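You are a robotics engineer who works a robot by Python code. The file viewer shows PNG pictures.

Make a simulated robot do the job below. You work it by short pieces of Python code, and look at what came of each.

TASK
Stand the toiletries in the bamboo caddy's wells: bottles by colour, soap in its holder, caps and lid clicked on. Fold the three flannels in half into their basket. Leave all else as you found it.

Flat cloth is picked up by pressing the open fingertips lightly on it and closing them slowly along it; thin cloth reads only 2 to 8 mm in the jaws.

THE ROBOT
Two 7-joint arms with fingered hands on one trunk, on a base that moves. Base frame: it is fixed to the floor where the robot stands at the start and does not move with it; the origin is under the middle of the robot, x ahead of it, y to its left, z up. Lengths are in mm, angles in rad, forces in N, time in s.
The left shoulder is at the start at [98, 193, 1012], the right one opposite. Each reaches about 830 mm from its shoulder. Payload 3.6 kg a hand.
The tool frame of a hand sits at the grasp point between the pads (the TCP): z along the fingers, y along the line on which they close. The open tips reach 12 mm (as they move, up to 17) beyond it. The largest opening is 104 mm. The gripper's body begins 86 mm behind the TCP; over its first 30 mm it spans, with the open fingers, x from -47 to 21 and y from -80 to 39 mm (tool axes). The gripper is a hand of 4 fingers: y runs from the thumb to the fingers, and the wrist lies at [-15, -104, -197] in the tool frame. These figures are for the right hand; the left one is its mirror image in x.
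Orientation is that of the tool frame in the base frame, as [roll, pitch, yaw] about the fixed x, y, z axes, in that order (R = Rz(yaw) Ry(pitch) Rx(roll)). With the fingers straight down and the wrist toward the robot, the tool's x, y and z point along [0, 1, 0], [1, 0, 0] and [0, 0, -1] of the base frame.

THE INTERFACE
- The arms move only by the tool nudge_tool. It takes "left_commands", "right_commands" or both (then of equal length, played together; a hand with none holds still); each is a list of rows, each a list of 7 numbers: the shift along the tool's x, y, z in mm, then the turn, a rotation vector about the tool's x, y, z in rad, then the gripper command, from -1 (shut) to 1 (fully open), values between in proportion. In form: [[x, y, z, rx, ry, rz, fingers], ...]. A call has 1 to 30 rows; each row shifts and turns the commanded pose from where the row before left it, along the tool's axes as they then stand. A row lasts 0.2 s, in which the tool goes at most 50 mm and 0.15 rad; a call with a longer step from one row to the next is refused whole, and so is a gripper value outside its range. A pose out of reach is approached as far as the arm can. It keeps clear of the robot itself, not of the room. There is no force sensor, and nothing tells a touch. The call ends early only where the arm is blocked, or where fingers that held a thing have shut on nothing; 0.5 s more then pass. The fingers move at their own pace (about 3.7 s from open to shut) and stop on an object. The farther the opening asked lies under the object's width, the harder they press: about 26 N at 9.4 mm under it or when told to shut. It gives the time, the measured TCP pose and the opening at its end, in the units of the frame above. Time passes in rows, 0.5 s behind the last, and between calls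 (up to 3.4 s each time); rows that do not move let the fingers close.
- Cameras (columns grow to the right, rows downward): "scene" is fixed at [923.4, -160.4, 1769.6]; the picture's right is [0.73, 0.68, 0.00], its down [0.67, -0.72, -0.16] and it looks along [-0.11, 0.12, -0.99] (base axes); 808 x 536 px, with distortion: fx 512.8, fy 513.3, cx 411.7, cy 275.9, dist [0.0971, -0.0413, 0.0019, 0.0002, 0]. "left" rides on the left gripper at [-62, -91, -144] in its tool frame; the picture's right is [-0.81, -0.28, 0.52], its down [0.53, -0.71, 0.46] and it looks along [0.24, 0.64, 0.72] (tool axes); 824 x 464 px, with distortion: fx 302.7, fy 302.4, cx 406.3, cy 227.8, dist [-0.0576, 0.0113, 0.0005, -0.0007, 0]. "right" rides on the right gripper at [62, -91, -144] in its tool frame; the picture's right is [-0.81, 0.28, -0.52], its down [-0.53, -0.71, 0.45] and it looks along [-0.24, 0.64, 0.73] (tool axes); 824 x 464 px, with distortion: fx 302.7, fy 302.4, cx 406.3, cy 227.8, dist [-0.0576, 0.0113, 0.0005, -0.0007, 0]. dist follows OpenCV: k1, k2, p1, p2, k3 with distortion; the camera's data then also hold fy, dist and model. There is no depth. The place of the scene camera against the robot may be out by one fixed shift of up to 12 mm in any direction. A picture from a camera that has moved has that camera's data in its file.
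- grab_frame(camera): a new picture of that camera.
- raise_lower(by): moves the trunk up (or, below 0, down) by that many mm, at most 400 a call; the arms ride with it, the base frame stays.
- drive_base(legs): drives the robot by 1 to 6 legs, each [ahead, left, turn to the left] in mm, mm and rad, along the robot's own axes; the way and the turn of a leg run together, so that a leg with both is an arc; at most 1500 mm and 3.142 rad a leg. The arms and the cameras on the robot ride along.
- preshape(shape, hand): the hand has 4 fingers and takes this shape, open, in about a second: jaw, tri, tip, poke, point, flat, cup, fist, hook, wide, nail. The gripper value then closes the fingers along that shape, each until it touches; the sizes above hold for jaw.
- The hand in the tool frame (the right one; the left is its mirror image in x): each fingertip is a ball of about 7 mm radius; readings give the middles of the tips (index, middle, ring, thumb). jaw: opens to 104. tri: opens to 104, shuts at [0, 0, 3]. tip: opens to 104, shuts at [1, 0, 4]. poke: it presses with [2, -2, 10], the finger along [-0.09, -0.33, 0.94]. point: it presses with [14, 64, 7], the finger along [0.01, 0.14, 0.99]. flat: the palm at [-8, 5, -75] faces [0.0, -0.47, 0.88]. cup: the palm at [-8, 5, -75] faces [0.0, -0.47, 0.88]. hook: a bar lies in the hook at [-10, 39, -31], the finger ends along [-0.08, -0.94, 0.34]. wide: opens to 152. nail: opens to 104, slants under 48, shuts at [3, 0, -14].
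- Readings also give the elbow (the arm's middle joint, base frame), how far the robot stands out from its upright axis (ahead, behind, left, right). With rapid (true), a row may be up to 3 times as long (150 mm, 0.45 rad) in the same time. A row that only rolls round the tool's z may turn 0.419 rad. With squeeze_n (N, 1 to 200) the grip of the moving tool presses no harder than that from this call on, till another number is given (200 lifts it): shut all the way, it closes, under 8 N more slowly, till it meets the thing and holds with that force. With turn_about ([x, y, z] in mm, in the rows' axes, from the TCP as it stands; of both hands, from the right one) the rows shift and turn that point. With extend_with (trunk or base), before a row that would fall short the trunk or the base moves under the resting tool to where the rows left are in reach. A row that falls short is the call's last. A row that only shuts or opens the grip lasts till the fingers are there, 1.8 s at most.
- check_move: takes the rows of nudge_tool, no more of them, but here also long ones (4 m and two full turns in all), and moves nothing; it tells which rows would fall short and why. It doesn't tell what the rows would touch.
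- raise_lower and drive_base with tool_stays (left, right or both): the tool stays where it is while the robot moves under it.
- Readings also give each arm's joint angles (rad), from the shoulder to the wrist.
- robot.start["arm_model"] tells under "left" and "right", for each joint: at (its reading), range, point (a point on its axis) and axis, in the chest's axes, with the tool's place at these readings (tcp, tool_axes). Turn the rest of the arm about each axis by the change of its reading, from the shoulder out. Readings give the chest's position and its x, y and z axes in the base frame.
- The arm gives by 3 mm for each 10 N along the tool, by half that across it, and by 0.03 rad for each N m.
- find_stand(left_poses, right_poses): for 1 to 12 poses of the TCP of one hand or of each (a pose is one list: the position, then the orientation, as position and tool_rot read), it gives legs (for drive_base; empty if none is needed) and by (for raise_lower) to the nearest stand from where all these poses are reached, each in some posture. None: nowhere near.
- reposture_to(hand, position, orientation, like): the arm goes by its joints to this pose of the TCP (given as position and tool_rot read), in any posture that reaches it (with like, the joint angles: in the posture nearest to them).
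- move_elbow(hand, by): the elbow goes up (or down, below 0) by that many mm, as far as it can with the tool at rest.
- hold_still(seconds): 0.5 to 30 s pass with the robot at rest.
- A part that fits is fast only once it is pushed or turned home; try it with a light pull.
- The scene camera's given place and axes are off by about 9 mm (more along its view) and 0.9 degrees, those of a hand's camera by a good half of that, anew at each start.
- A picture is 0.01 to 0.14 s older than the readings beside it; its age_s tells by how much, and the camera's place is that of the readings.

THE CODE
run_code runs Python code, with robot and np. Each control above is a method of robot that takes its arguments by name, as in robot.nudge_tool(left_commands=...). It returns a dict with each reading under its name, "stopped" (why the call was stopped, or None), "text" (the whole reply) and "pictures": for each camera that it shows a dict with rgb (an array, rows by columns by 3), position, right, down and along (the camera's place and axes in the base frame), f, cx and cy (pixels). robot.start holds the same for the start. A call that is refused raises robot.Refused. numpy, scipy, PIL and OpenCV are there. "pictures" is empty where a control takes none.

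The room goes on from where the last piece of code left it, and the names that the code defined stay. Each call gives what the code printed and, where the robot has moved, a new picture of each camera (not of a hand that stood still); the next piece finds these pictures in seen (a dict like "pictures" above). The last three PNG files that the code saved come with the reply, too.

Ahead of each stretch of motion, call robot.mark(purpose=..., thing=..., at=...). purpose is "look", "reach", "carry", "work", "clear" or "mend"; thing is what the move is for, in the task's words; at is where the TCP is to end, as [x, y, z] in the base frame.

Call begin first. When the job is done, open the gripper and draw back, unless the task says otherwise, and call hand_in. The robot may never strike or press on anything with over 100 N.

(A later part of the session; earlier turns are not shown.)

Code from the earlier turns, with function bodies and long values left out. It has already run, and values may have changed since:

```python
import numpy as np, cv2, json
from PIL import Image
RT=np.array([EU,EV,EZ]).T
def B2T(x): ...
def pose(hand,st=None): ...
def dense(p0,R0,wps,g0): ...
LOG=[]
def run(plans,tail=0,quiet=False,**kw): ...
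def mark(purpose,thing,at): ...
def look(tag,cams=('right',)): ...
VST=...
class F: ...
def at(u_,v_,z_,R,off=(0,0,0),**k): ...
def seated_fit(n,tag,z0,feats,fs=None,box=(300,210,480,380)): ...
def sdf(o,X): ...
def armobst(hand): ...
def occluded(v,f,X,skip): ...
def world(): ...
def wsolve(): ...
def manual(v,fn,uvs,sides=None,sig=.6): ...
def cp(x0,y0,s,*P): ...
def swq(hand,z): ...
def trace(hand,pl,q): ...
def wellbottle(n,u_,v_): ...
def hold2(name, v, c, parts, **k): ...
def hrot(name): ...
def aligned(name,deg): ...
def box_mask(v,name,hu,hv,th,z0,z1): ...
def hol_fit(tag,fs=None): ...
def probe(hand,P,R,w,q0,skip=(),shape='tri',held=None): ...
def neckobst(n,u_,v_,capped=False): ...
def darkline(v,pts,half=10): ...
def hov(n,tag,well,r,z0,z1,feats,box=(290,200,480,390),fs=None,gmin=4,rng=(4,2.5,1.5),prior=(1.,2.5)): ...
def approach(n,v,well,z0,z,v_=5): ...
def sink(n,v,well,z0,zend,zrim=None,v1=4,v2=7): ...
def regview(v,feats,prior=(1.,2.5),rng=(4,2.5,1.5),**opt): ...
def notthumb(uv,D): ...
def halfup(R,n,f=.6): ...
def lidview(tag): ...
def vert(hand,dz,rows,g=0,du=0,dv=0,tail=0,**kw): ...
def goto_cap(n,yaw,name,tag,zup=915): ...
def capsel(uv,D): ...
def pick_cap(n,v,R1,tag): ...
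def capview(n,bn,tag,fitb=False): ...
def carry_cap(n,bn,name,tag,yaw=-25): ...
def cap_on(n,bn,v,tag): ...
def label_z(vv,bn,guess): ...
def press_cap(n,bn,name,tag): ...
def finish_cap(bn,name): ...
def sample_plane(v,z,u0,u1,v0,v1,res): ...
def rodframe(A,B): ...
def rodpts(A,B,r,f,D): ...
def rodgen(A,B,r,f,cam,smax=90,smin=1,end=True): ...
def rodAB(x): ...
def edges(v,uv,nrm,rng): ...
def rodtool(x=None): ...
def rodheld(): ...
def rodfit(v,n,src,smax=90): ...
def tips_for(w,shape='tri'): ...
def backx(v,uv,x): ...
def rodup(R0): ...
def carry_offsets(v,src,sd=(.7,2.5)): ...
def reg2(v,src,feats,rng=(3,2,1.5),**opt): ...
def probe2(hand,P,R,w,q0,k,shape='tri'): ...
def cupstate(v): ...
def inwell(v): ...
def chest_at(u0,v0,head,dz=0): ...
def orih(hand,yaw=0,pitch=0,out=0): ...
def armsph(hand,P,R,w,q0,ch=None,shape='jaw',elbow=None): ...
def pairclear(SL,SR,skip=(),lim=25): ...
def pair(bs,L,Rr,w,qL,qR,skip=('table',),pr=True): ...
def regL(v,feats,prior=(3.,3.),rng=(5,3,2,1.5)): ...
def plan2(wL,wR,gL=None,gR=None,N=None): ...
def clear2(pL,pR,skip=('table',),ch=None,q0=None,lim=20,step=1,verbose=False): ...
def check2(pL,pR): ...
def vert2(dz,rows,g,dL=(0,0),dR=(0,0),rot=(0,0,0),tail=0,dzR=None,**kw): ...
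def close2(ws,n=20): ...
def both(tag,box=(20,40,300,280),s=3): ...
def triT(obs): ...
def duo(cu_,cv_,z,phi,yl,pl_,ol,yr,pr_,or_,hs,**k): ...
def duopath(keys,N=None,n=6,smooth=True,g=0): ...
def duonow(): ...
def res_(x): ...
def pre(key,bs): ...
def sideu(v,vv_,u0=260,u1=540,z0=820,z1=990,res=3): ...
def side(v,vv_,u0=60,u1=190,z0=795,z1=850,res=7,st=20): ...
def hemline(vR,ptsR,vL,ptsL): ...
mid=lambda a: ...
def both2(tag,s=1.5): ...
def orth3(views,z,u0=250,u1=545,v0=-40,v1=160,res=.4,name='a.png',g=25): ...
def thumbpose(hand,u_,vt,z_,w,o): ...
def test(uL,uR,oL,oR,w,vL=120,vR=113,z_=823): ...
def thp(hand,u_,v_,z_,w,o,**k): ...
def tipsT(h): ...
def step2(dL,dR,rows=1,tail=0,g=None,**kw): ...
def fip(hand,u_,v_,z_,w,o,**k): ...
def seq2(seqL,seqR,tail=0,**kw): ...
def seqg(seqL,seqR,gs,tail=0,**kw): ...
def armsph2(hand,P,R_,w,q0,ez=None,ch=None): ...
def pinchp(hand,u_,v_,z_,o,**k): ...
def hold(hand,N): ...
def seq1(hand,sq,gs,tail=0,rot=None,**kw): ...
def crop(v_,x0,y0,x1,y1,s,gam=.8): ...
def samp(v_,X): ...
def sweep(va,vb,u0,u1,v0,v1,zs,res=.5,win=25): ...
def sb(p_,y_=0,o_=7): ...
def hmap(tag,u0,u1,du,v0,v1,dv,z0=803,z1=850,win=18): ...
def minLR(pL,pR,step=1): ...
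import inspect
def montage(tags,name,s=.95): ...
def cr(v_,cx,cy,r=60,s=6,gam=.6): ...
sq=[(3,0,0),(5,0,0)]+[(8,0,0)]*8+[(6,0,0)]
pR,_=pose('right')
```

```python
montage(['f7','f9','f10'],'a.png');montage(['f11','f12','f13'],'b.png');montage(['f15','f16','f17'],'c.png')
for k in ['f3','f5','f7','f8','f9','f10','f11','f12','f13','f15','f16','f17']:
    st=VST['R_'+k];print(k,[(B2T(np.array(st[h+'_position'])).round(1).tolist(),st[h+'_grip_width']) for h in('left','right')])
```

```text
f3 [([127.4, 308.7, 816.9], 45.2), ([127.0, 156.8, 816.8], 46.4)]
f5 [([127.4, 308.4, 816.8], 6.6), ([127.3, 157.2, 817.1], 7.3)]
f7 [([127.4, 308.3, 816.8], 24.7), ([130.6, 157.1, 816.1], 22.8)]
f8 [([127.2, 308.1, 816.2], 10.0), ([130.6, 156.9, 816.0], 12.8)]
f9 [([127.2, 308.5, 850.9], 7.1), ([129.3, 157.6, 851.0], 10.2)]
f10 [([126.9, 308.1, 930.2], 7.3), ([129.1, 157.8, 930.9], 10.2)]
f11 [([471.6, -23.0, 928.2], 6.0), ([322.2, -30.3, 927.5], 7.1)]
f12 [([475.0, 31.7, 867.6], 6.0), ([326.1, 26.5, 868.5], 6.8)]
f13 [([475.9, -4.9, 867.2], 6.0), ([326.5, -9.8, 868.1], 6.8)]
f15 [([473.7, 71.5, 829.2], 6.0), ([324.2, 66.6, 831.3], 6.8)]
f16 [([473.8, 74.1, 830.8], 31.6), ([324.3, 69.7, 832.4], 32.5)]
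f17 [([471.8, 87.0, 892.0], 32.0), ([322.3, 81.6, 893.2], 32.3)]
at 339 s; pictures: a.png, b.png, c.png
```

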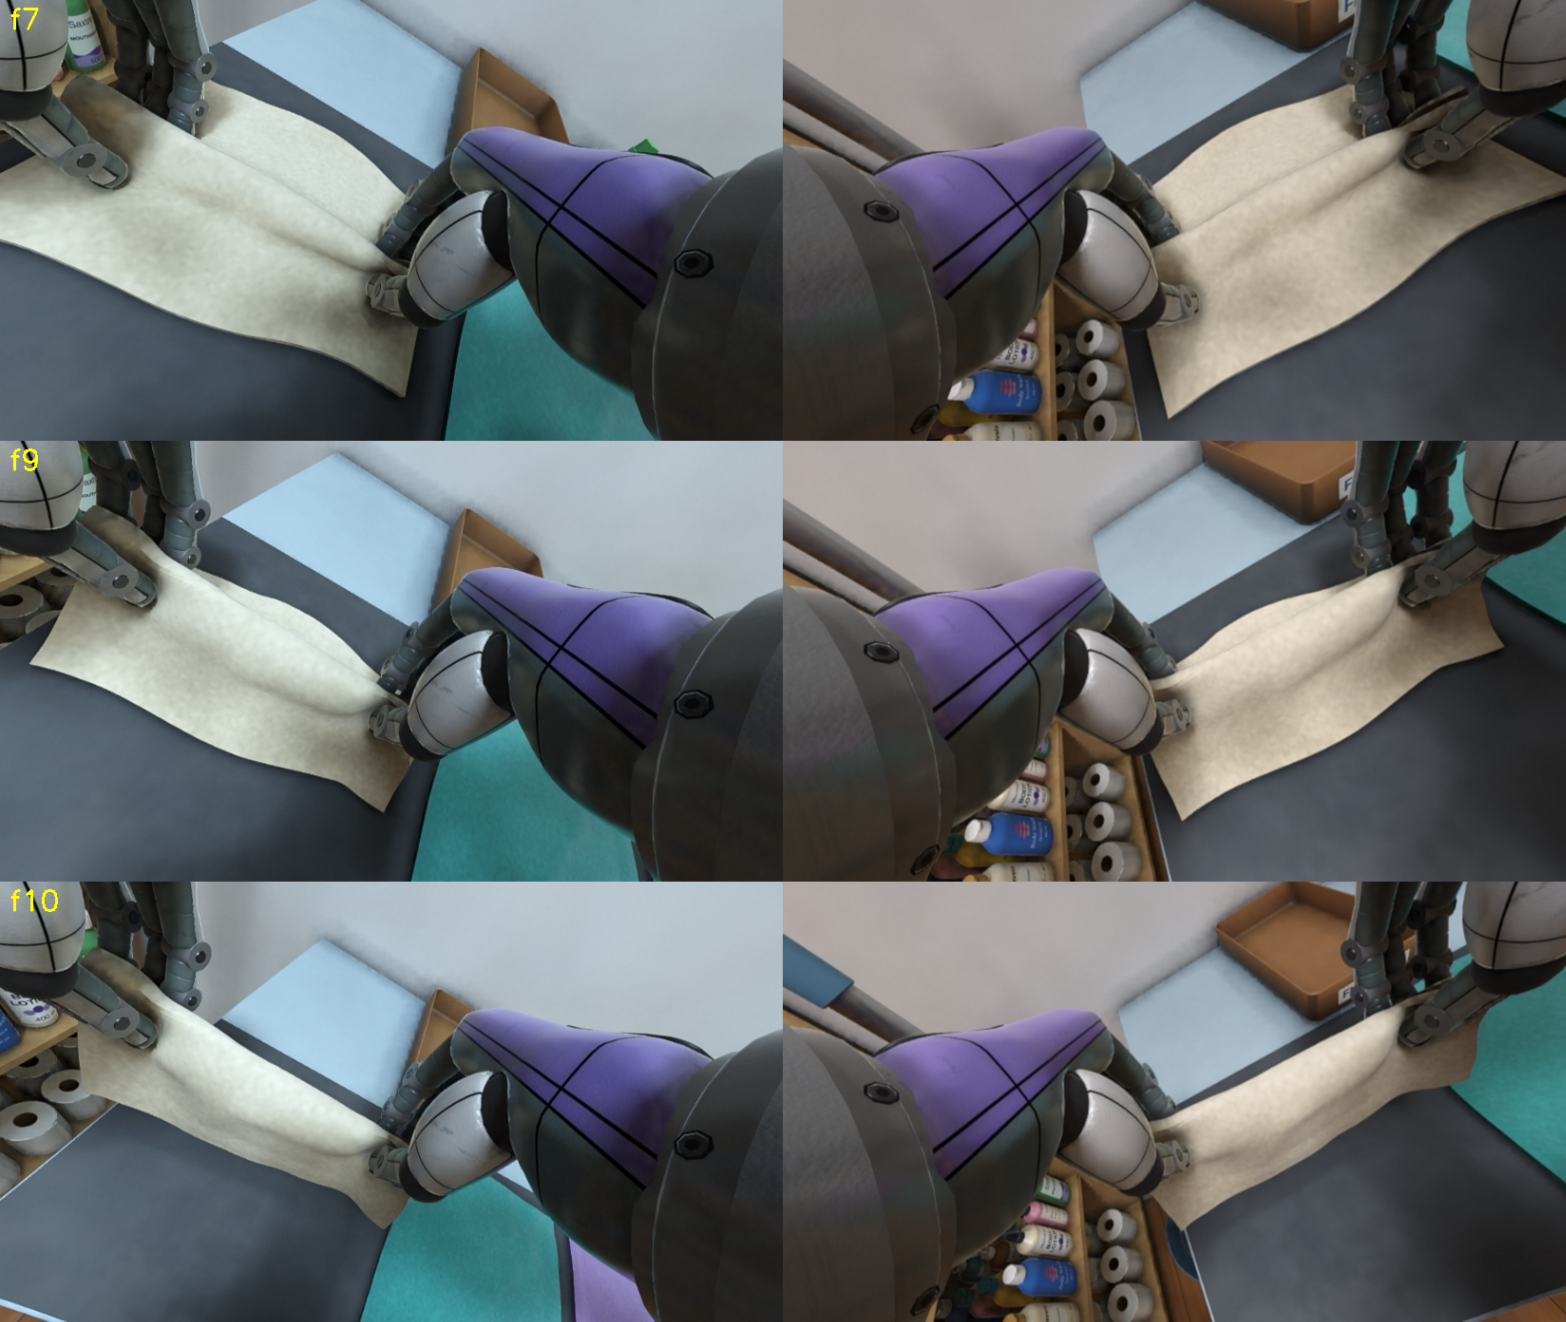

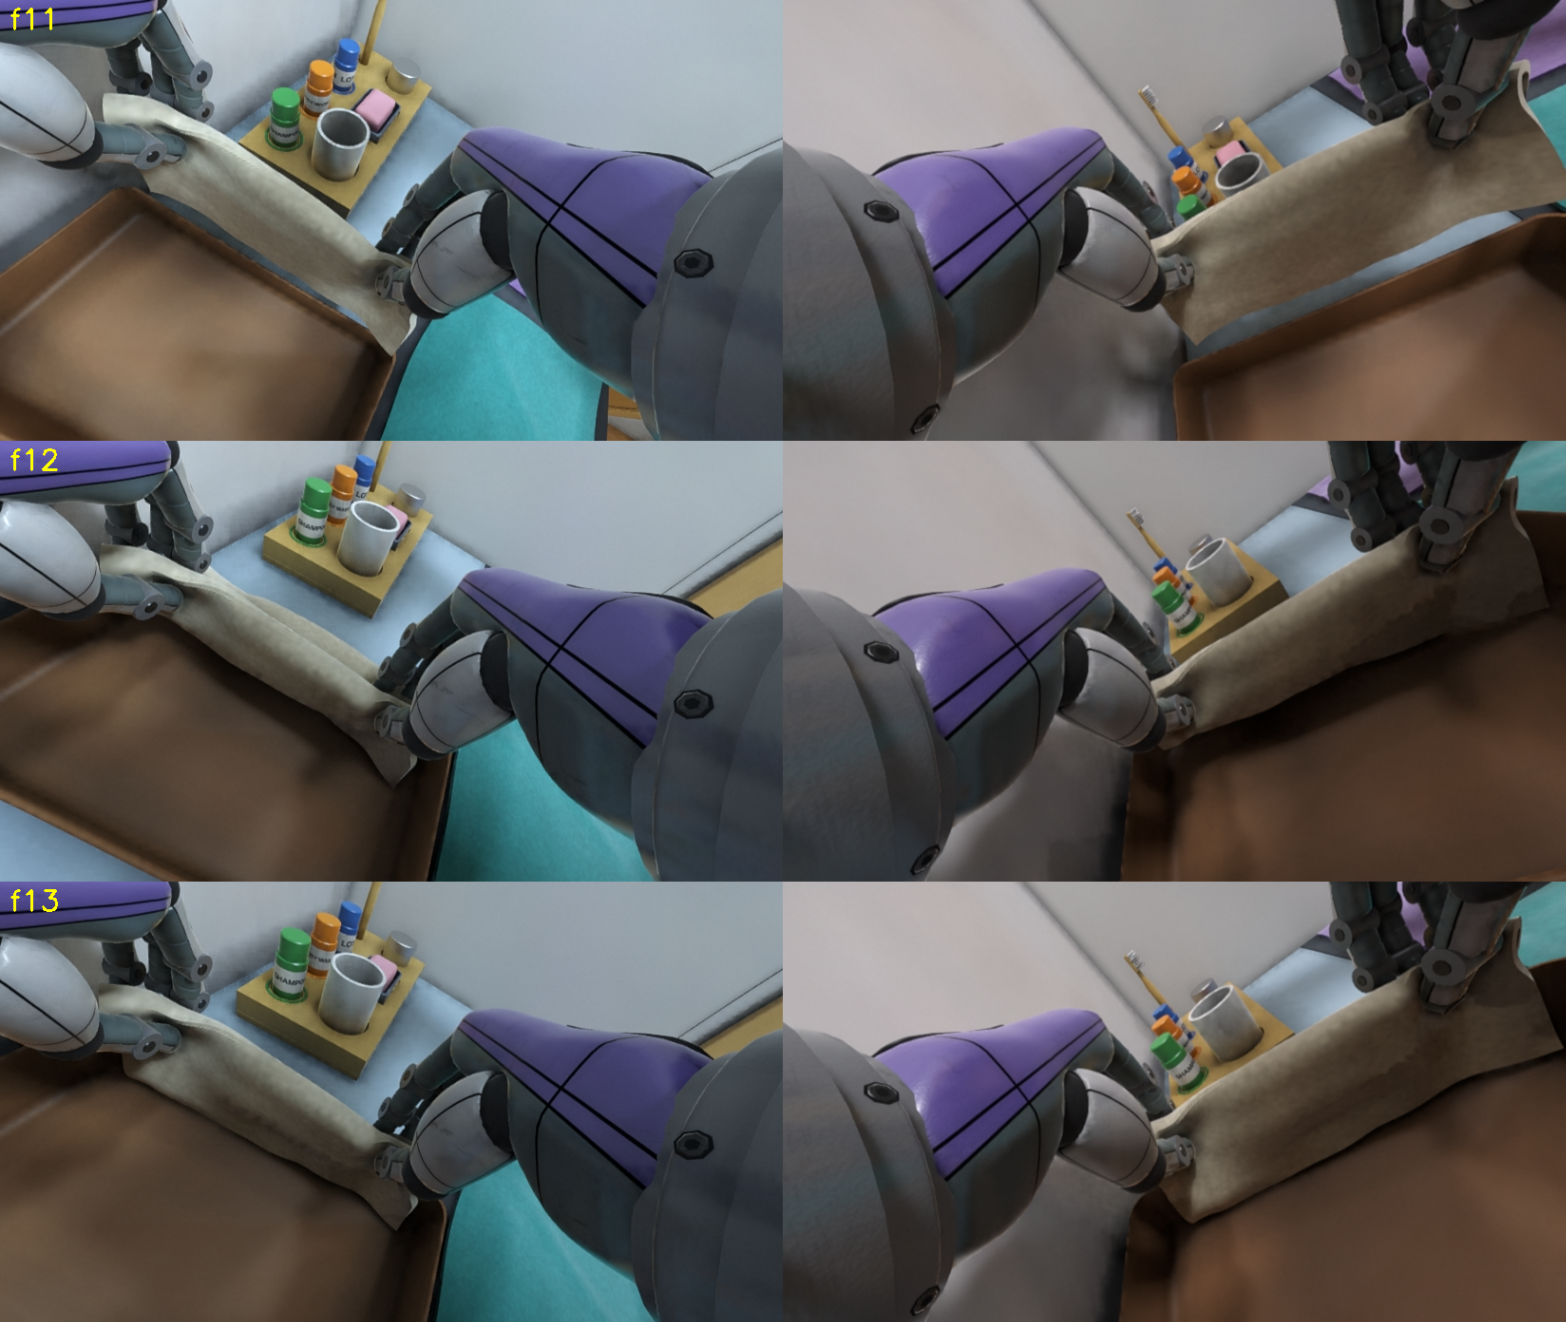

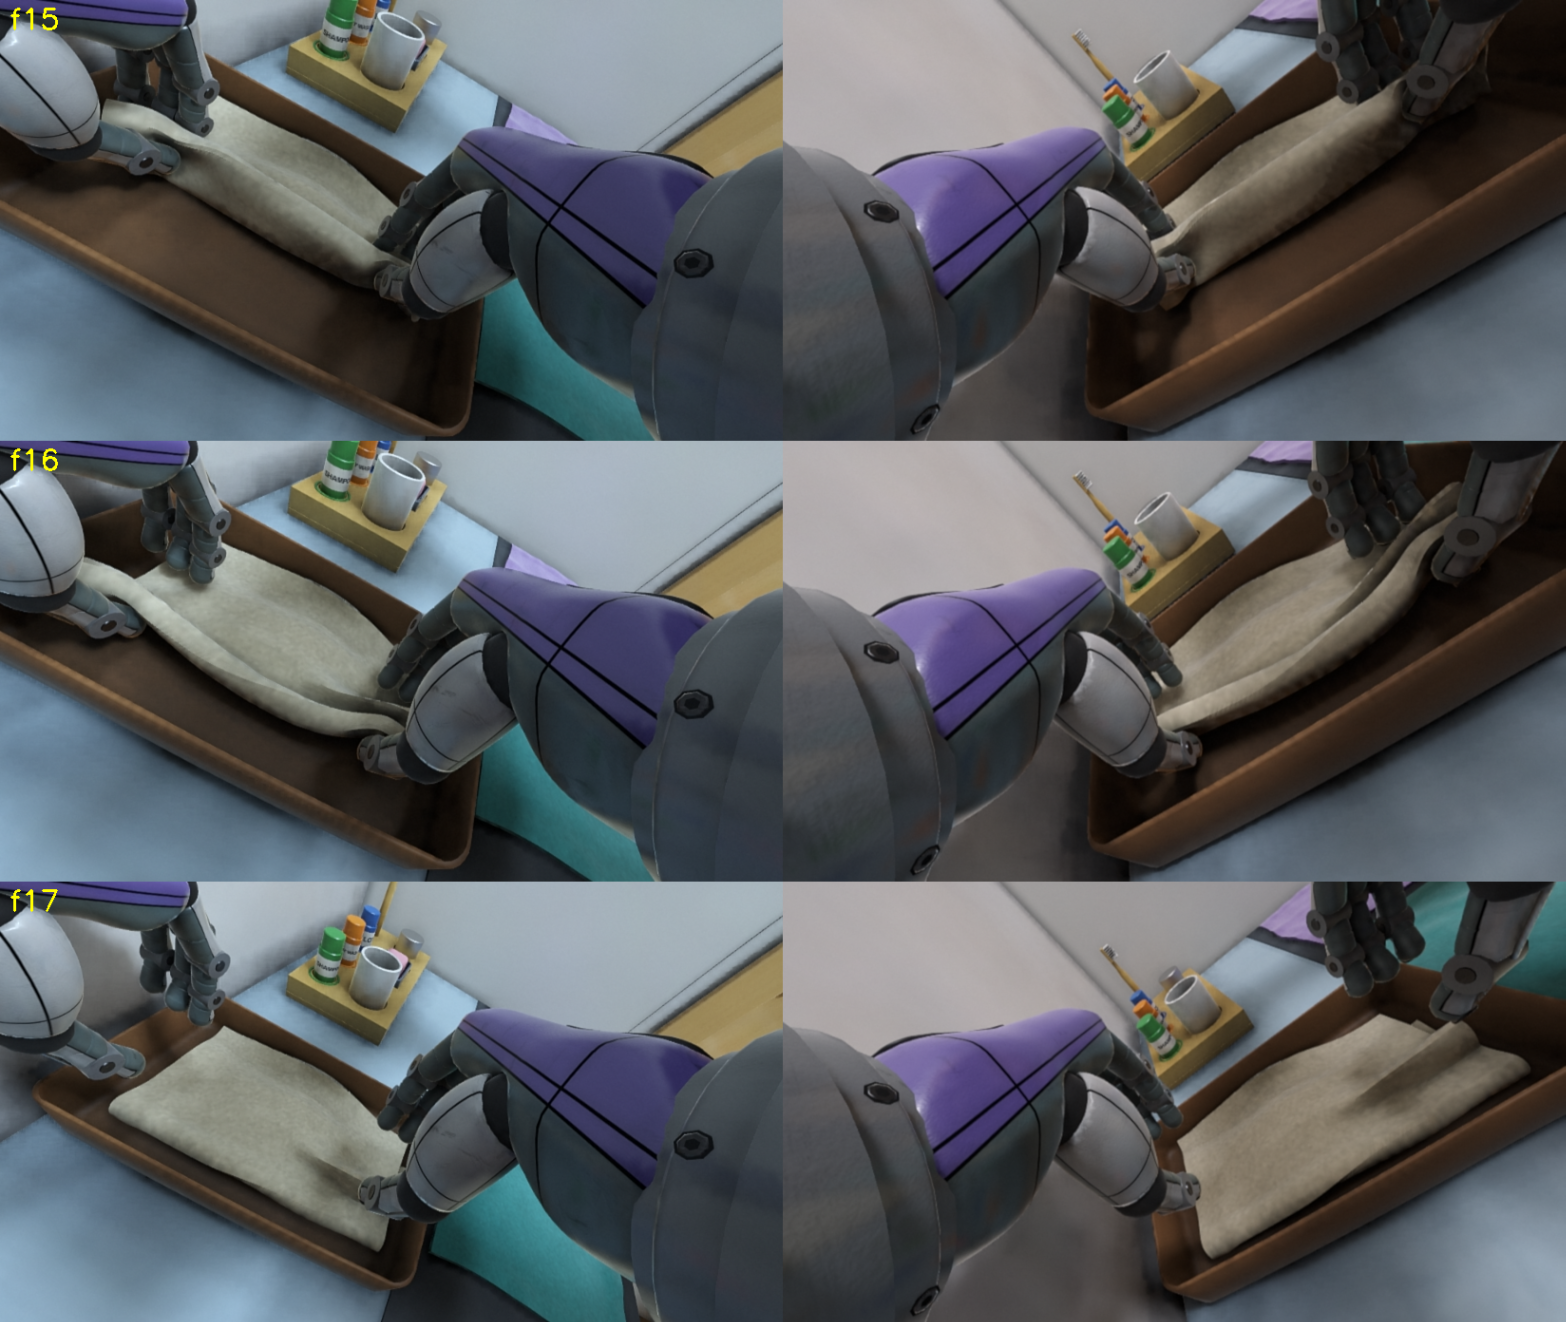

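```python
oPL=(0,.7,6);oPR=(0,.7,6)
def upfrom(h,dz,du=0,**k):
    p,R_=pose(h);return dict(p=p+RT@np.array([du,0,dz],float),R=R_,**k)
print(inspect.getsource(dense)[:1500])
wL=[upfrom('left',12,0,g=61),at(175,312,842,orih('left',0,-6,6),g=78),at(148.5,306.5,826,orih('left',*oPL),g=82)]
wR=[upfrom('right',12,0,g=60),at(172,155,842,orih('right',-1,-6,6),g=78),at(148.5,154.5,826,orih('right',*oPR),g=82)]
pL,pR=plan2(wL,wR);print(len(pL[0]));print(minLR(pL,pR));clear2(pL,pR)
for pl,h in((pL,'left'),(pR,'right')):
    print([round(float(B2T(p_+R_@[0,g_/2+7.3,4])[2]),1) for p_,R_,g_ in zip(*pl)])
```

```text
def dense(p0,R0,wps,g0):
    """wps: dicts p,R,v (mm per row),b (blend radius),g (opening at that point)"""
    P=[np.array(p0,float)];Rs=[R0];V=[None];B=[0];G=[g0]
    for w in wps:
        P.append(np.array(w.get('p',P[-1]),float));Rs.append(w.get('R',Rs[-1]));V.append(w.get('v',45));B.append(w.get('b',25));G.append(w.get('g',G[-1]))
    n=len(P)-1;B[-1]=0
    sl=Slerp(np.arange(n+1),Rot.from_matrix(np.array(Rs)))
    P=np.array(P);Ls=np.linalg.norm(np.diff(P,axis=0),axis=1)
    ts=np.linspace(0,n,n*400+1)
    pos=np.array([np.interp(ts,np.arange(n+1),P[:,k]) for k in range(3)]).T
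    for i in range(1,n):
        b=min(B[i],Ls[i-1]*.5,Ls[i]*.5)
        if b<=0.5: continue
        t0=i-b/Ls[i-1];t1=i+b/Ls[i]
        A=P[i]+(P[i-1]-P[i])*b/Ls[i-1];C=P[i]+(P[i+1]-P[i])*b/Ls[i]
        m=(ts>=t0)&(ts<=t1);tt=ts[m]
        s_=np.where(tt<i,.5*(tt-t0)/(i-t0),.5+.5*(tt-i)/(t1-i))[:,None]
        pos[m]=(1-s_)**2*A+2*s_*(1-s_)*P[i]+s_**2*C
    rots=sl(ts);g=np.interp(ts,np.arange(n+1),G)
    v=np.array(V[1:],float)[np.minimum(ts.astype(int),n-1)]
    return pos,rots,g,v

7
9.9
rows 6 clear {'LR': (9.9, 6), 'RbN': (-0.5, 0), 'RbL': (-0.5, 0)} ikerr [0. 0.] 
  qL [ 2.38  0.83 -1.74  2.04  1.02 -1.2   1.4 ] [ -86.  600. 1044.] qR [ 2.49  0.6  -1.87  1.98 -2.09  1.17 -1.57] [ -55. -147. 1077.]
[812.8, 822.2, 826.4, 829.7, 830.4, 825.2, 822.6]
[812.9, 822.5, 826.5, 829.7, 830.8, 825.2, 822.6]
at 339 s; pictures: none, as the robot has not moved
```

```python
mark('reach','cream flannel',pR[0][-1].tolist())
run({'left':pL,'right':pR},tail=2)
print(tipsT('left'));print(tipsT('right'))
look('zz6',('left','right','scene'))
orth3(['L_zz6','R_zz6','S_zz6'],806,-20,270,100,380,.5,'b.png')
```

```text
left rows 8 err [ 1.2   0.67 -1.5 ] [-0.02 -0.08 -0.16]
right rows 8 err [ 0.76  0.35 -0.9 ] [ 0.3  -0.08 -0.18]
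t 340.7 stopped: None
left T [149.7 307.2 824.5] w 84.0 elbowT [ -86.  600. 1051.] q [2.417, 0.824, -1.787, 2.046, 1.025, -1.169, 1.412]
   tips [[-6.2, 48.1, 3.8], [11.0, 47.6, 4.4], [28.2, 48.9, -0.3], [1.5, -49.6, 2.6]]
right T [149.3 154.9 825.1] w 81.4 elbowT [ -55. -146. 1084.] q [2.524, 0.588, -1.909, 1.979, -2.086, 1.136, -1.543]
   tips [[6.0, 48.2, 4.4], [-11.7, 48.0, 4.2], [-27.4, 48.2, -0.3], [-1.4, -48.6, 3.8]]
   TEXT ["left joints allow a turn about the tool's z of: [3.665, -2.094]", "right joints allow a turn about the tool's z of: [5.411, -0.873]"]
[[197.8 300.5 822. ]
 [197.4 317.6 819.6]
 [198.7 335.2 822.5]
 [100.1 308.5 821.1]]
[[197.5 161.1 822. ]
 [197.3 143.5 820.3]
 [197.4 127.4 823. ]
 [100.7 154.1 820.5]]
at 341 s; pictures: scene, right, left, b.png
```

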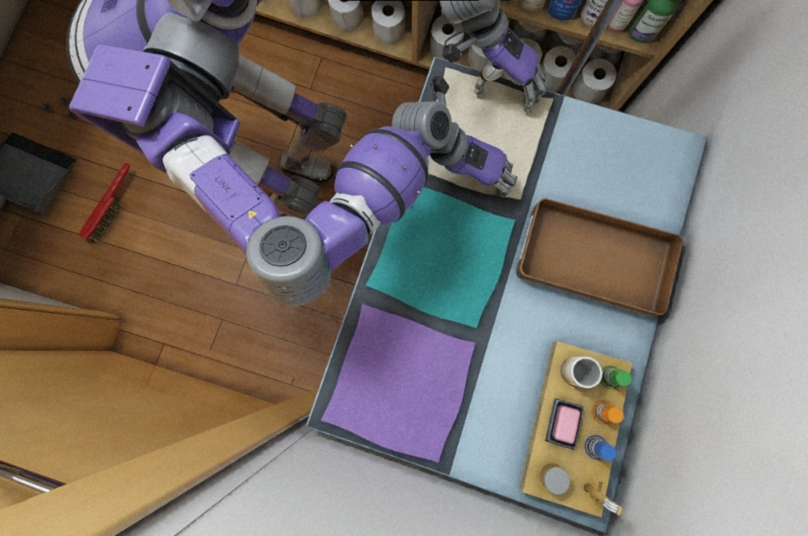

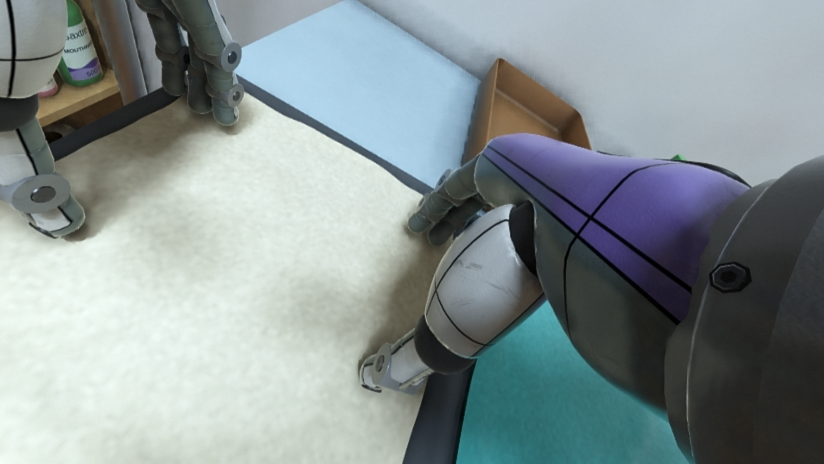

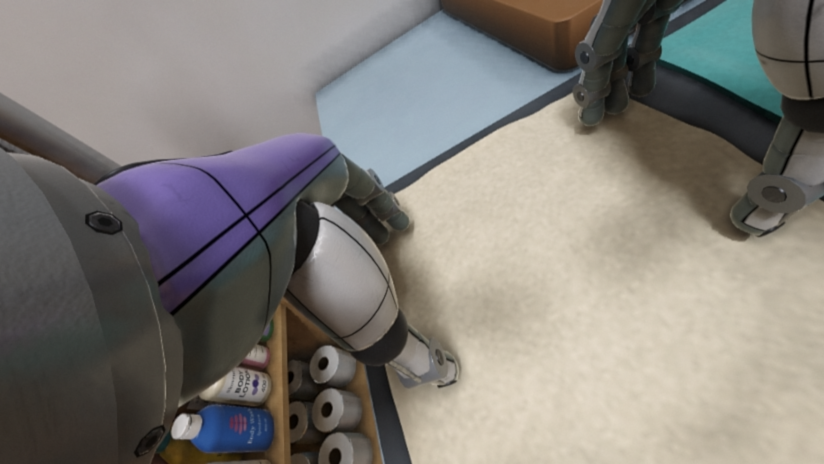

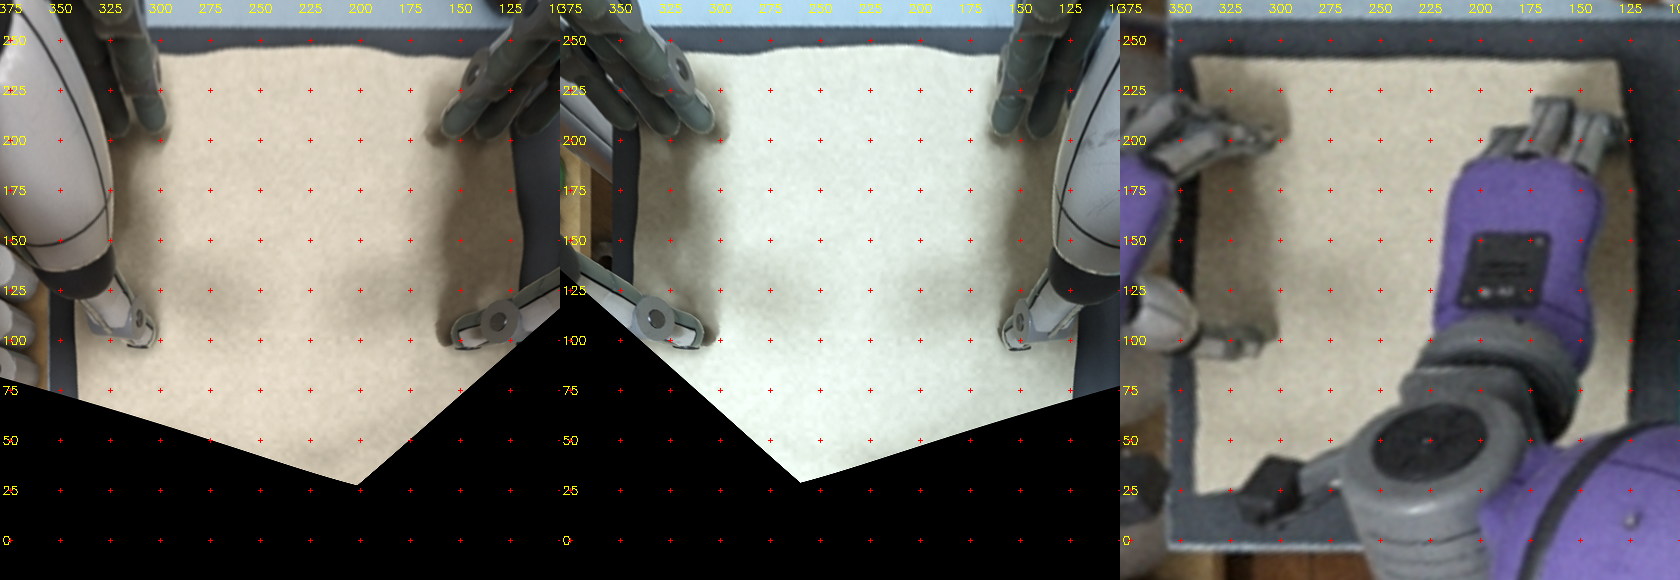

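```python
seqg([(-.6,0,-4.5),(-.4,0,-3.2),(0,0,-2.0)],[(-.4,0,-4.8),(-.3,0,-3.4),(0,0,-2.1)],[82,82,82])
print(tipsT('left'));print(tipsT('right'))
close2(list(range(78,21,-4)))
print(tipsT('left'));print(tipsT('right'))
both2('zz7')
```

```text
left asked [-1.   0.  -9.7] went [-0.9 -0.  -7.6] tips [[196.5, 317.6, 812.1], [103.2, 305.7, 812.3]] w 83.3 None
right asked [ -0.7   0.  -10.3] went [-0.7 -0.  -8.3] tips [[196.6, 143.4, 812.2], [99.7, 155.5, 813.2]] w 81.8 None
[[193.5 301.2 813.8]
 [196.5 317.6 812.1]
 [193.3 334.4 814.4]
 [103.2 305.7 812.3]]
[[196.9 161.  813.9]
 [196.6 143.4 812.2]
 [196.7 127.3 814.9]
 [ 99.7 155.5 813.2]]
t 349.7 stopped: None
left T [149.1 307.1 816.2] w 20.7 elbowT [ -85.  599. 1046.] q [2.398, 0.824, -1.792, 2.049, 0.998, -1.162, 1.422]
   tips [[-6.2, 14.6, 2.7], [10.4, 19.1, 2.6], [28.2, 14.6, 1.1], [-0.6, -9.0, 0.6]]
right T [149.2 154.9 816.2] w 19.4 elbowT [ -54. -145. 1079.] q [2.505, 0.588, -1.916, 1.981, -2.114, 1.131, -1.529]
   tips [[5.6, 15.0, 3.3], [-11.4, 16.8, 2.7], [-28.7, 14.8, 0.2], [1.0, -7.5, 0.1]]
   TEXT ["left joints allow a turn about the tool's z of: [3.665, -2.094]", "right joints allow a turn about the tool's z of: [5.411, -0.873]"]
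[[163.7 300.6 814.4]
 [168.3 317.2 812.8]
 [163.8 335.  812.4]
 [140.1 306.5 815.5]]
[[164.2 160.8 813.8]
 [166.  143.8 812.5]
 [163.9 126.3 813.1]
 [141.7 155.9 816.1]]
at 350 s; pictures: scene, right, left, a.png
```

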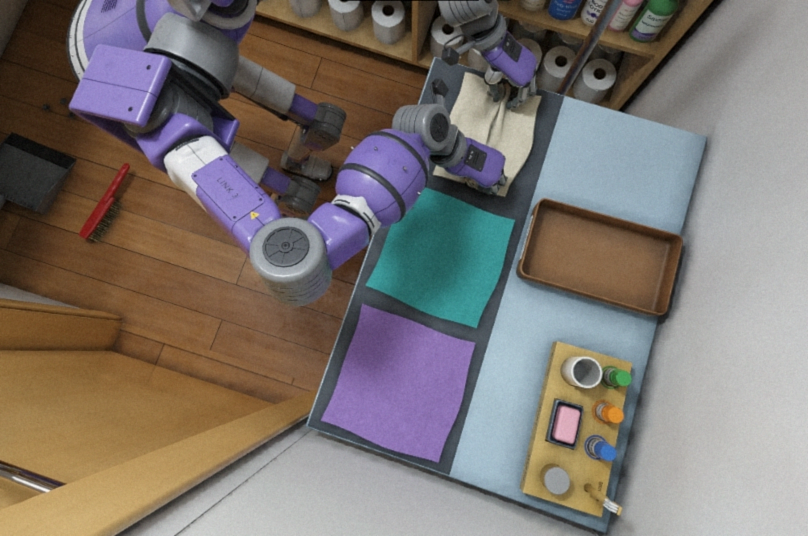

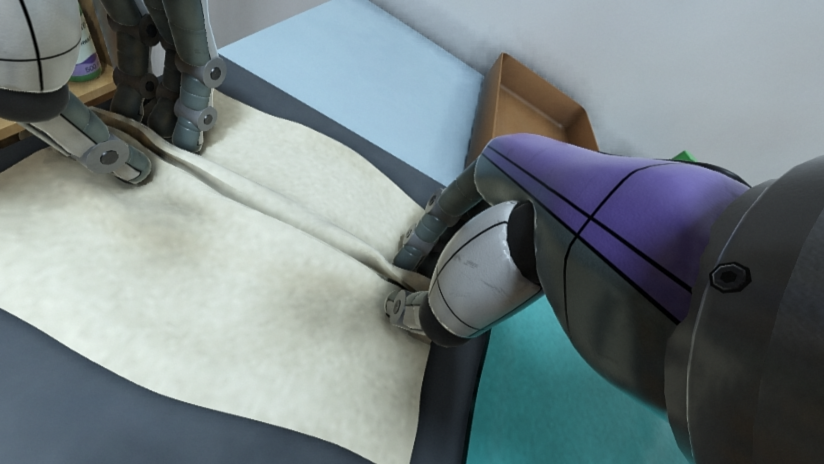

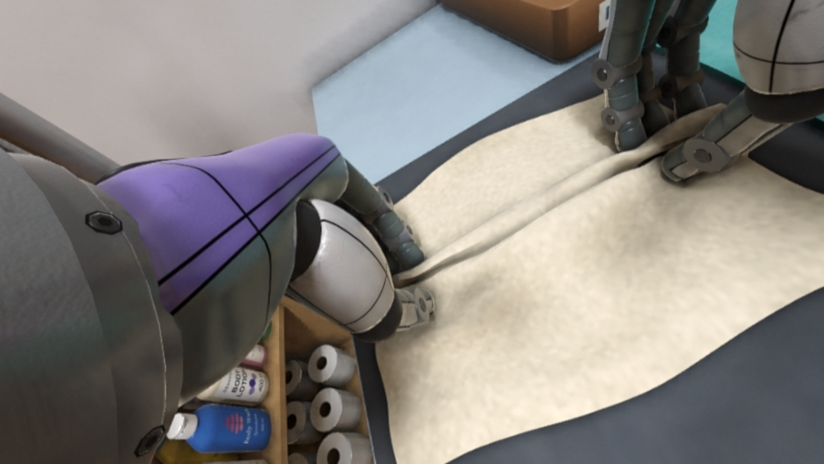

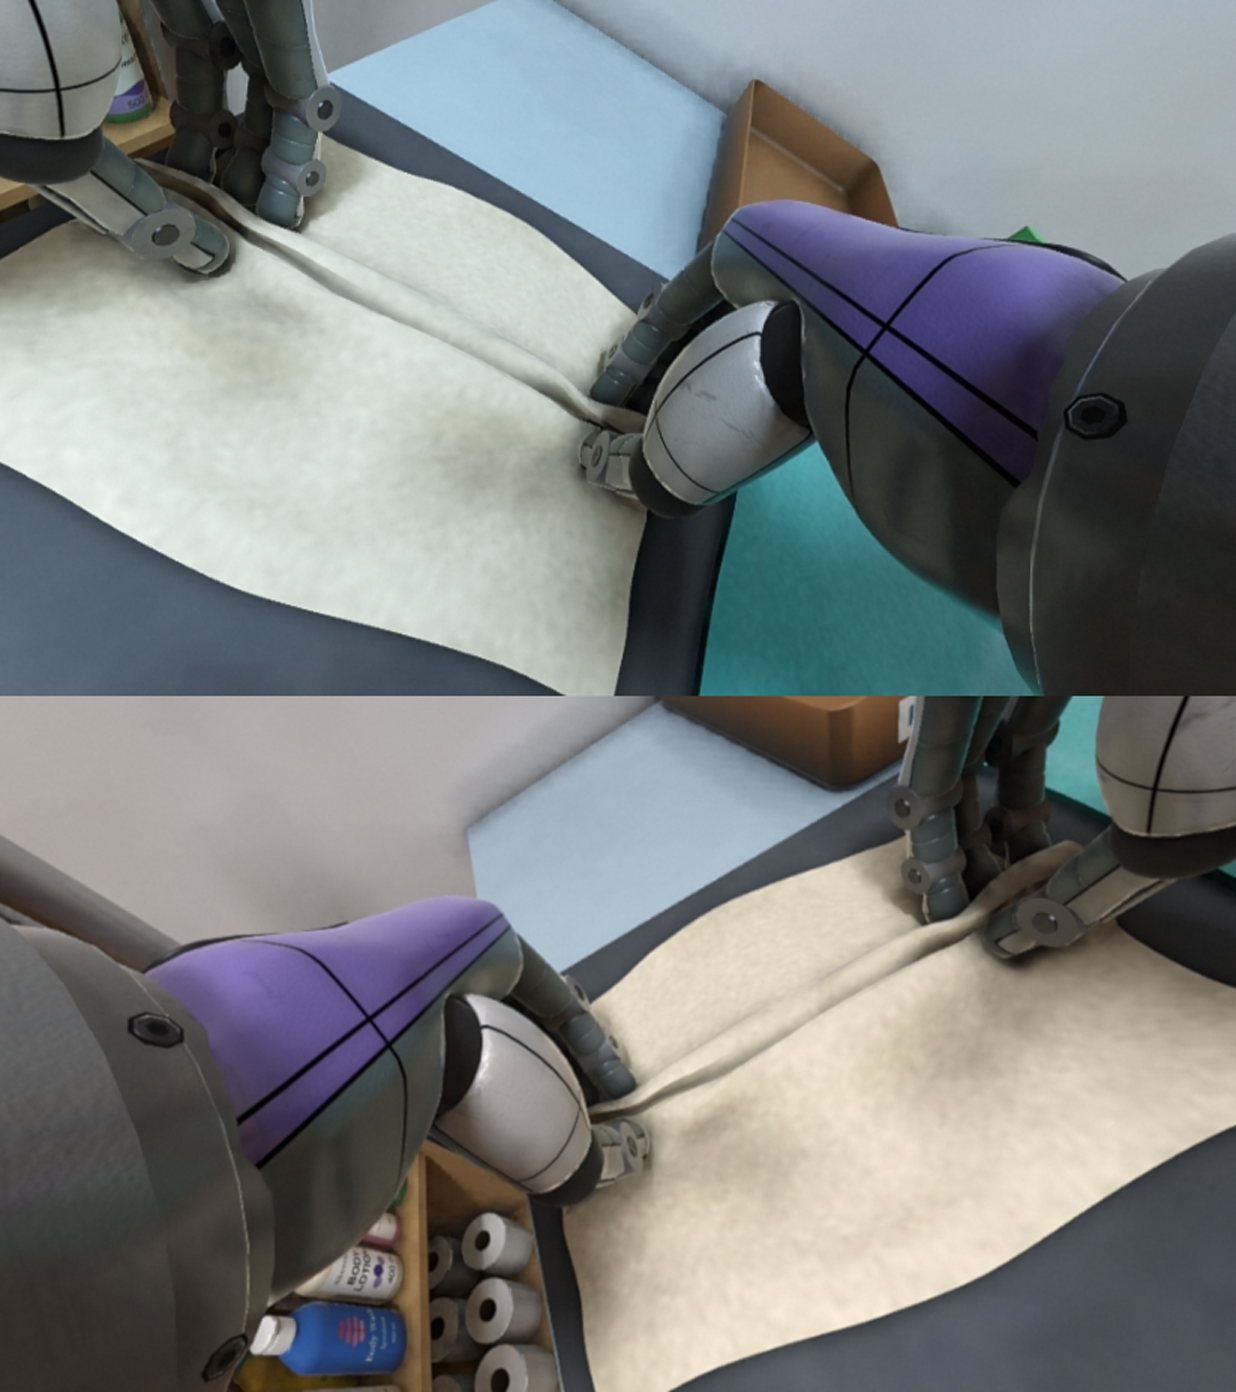

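```python
orth3(['L_zz7','R_zz7','S_zz7'],806,-20,270,100,380,.5,'b.png')
hmap('zz7',100,200,5,160,300,20,z0=798,z1=860,win=12)
for e in LOG[-60:]:
    pass
print(LOG[-1].keys())
```

```text
300   280   260   240   220   200   180   160
200  58/7  51/9  51/9  51/9  52/9  50/9  50/9  46/5
195  59/5  55/9  55/9  56/9  54/9  54/9  52/9   2/5
190  28/2  58/9  58/9  58/9  59/9  59/9  57/9  40/3
185   8/3   6/9  59/9   6/9  59/8  59/9   4/9  19/3
180  58/4   6/9   6/9   6/9   5/8   5/9   4/9  57/5
175  35/7   6/9   6/9   6/9   5/9   5/8   6/8  37/7
170  41/7   7/9   7/9   7/8   6/8  -2/7  -2/8  29/6
165  -2/8   1/8  10/8  11/8  10/7   0/8   4/8  19/8
160  14/8  10/8  16/9  14/9  12/8   3/9  -2/8  13/9
155  17/9  15/9  18/9  15/9  14/9  19/9   2/9  15/9
150  23/8  18/9  15/9  16/9  13/9  19/9   6/9   3/6
145  27/8  19/9  18/9  20/9  17/9  19/9  22/9   5/7
140  33/6  18/9  21/9  22/9  22/9  31/9  23/9  26/4
135   5/7  31/9  25/9  20/9  20/9  31/9  27/8  26/5
130   6/8  33/8  35/8  18/8  39/8  43/9   5/6   1/6
125   8/7  11/6  13/8  15/7  48/8  51/8   5/8   5/8
120  13/6  12/7  11/8   9/8   9/8  57/8   4/7  14/7
115  13/6  13/7   7/7   8/8   6/8   5/8   4/8   4/8
110  11/6  10/6   6/8   6/8   5/9   4/8   5/7   4/8
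105   9/7   8/7   6/9   6/9   5/8   5/8   4/9   4/7
100   7/8   7/8   6/9   5/8   5/9   6/8   5/8   4/7
dict_keys(['tag', 'st', 'pics'])
at 350 s; pictures: b.png
```

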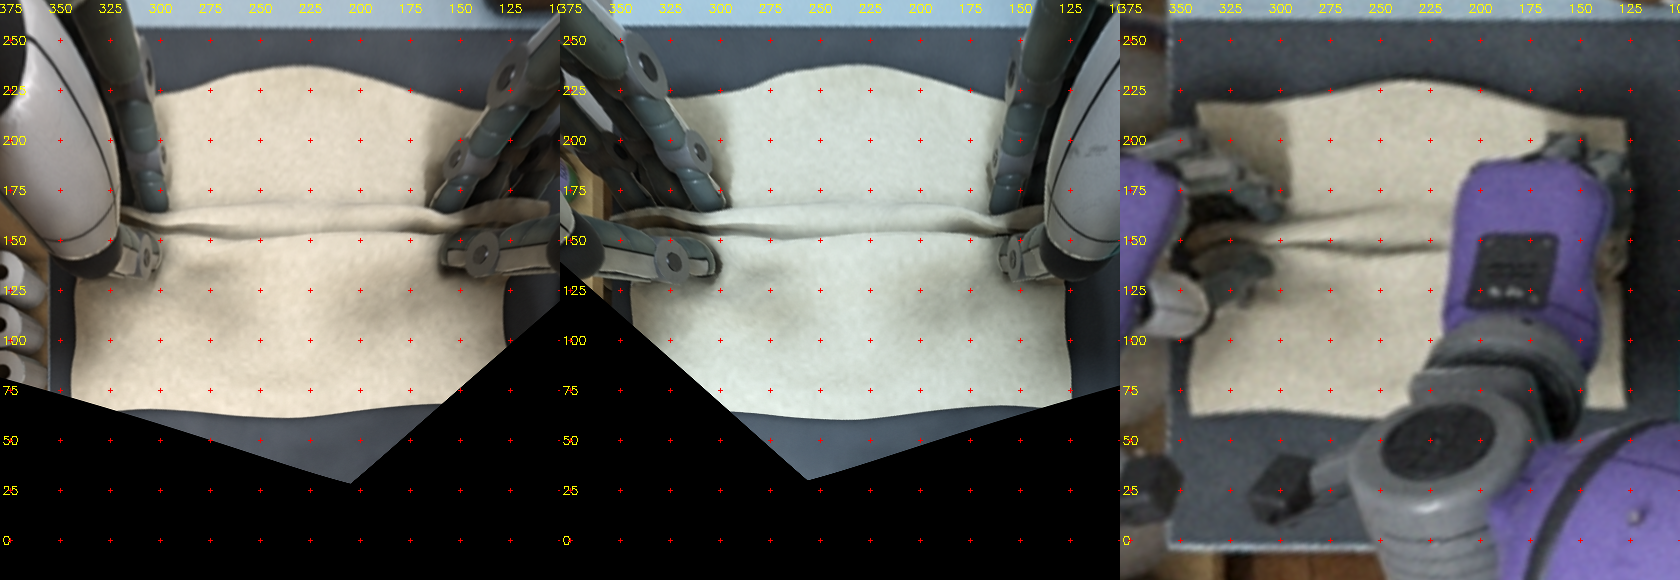

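```python
a1=crop('R_zz7',60,80,300,240,6,.6);a2=crop('L_zz7',540,70,780,230,6,.6)
Image.fromarray(np.concatenate([a1,a2],0)).save('a.png')
a1=crop('R_f5',60,80,300,240,3,.6);a2=crop('L_f5',540,70,780,230,3,.6)
a3=crop('R_f4',60,80,300,240,3,.6);a4=crop('L_f4',540,70,780,230,3,.6)
a5=crop('R_f8',60,80,300,240,3,.6);a6=crop('L_f8',540,70,780,230,3,.6)
Image.fromarray(np.concatenate([np.concatenate([a3,a4],1),np.concatenate([a1,a2],1),np.concatenate([a5,a6],1)],0)).save('b.png')
montage(['f4','f6','f8'],'c.png')
```

```text
at 350 s; pictures: a.png, b.png, c.png
```

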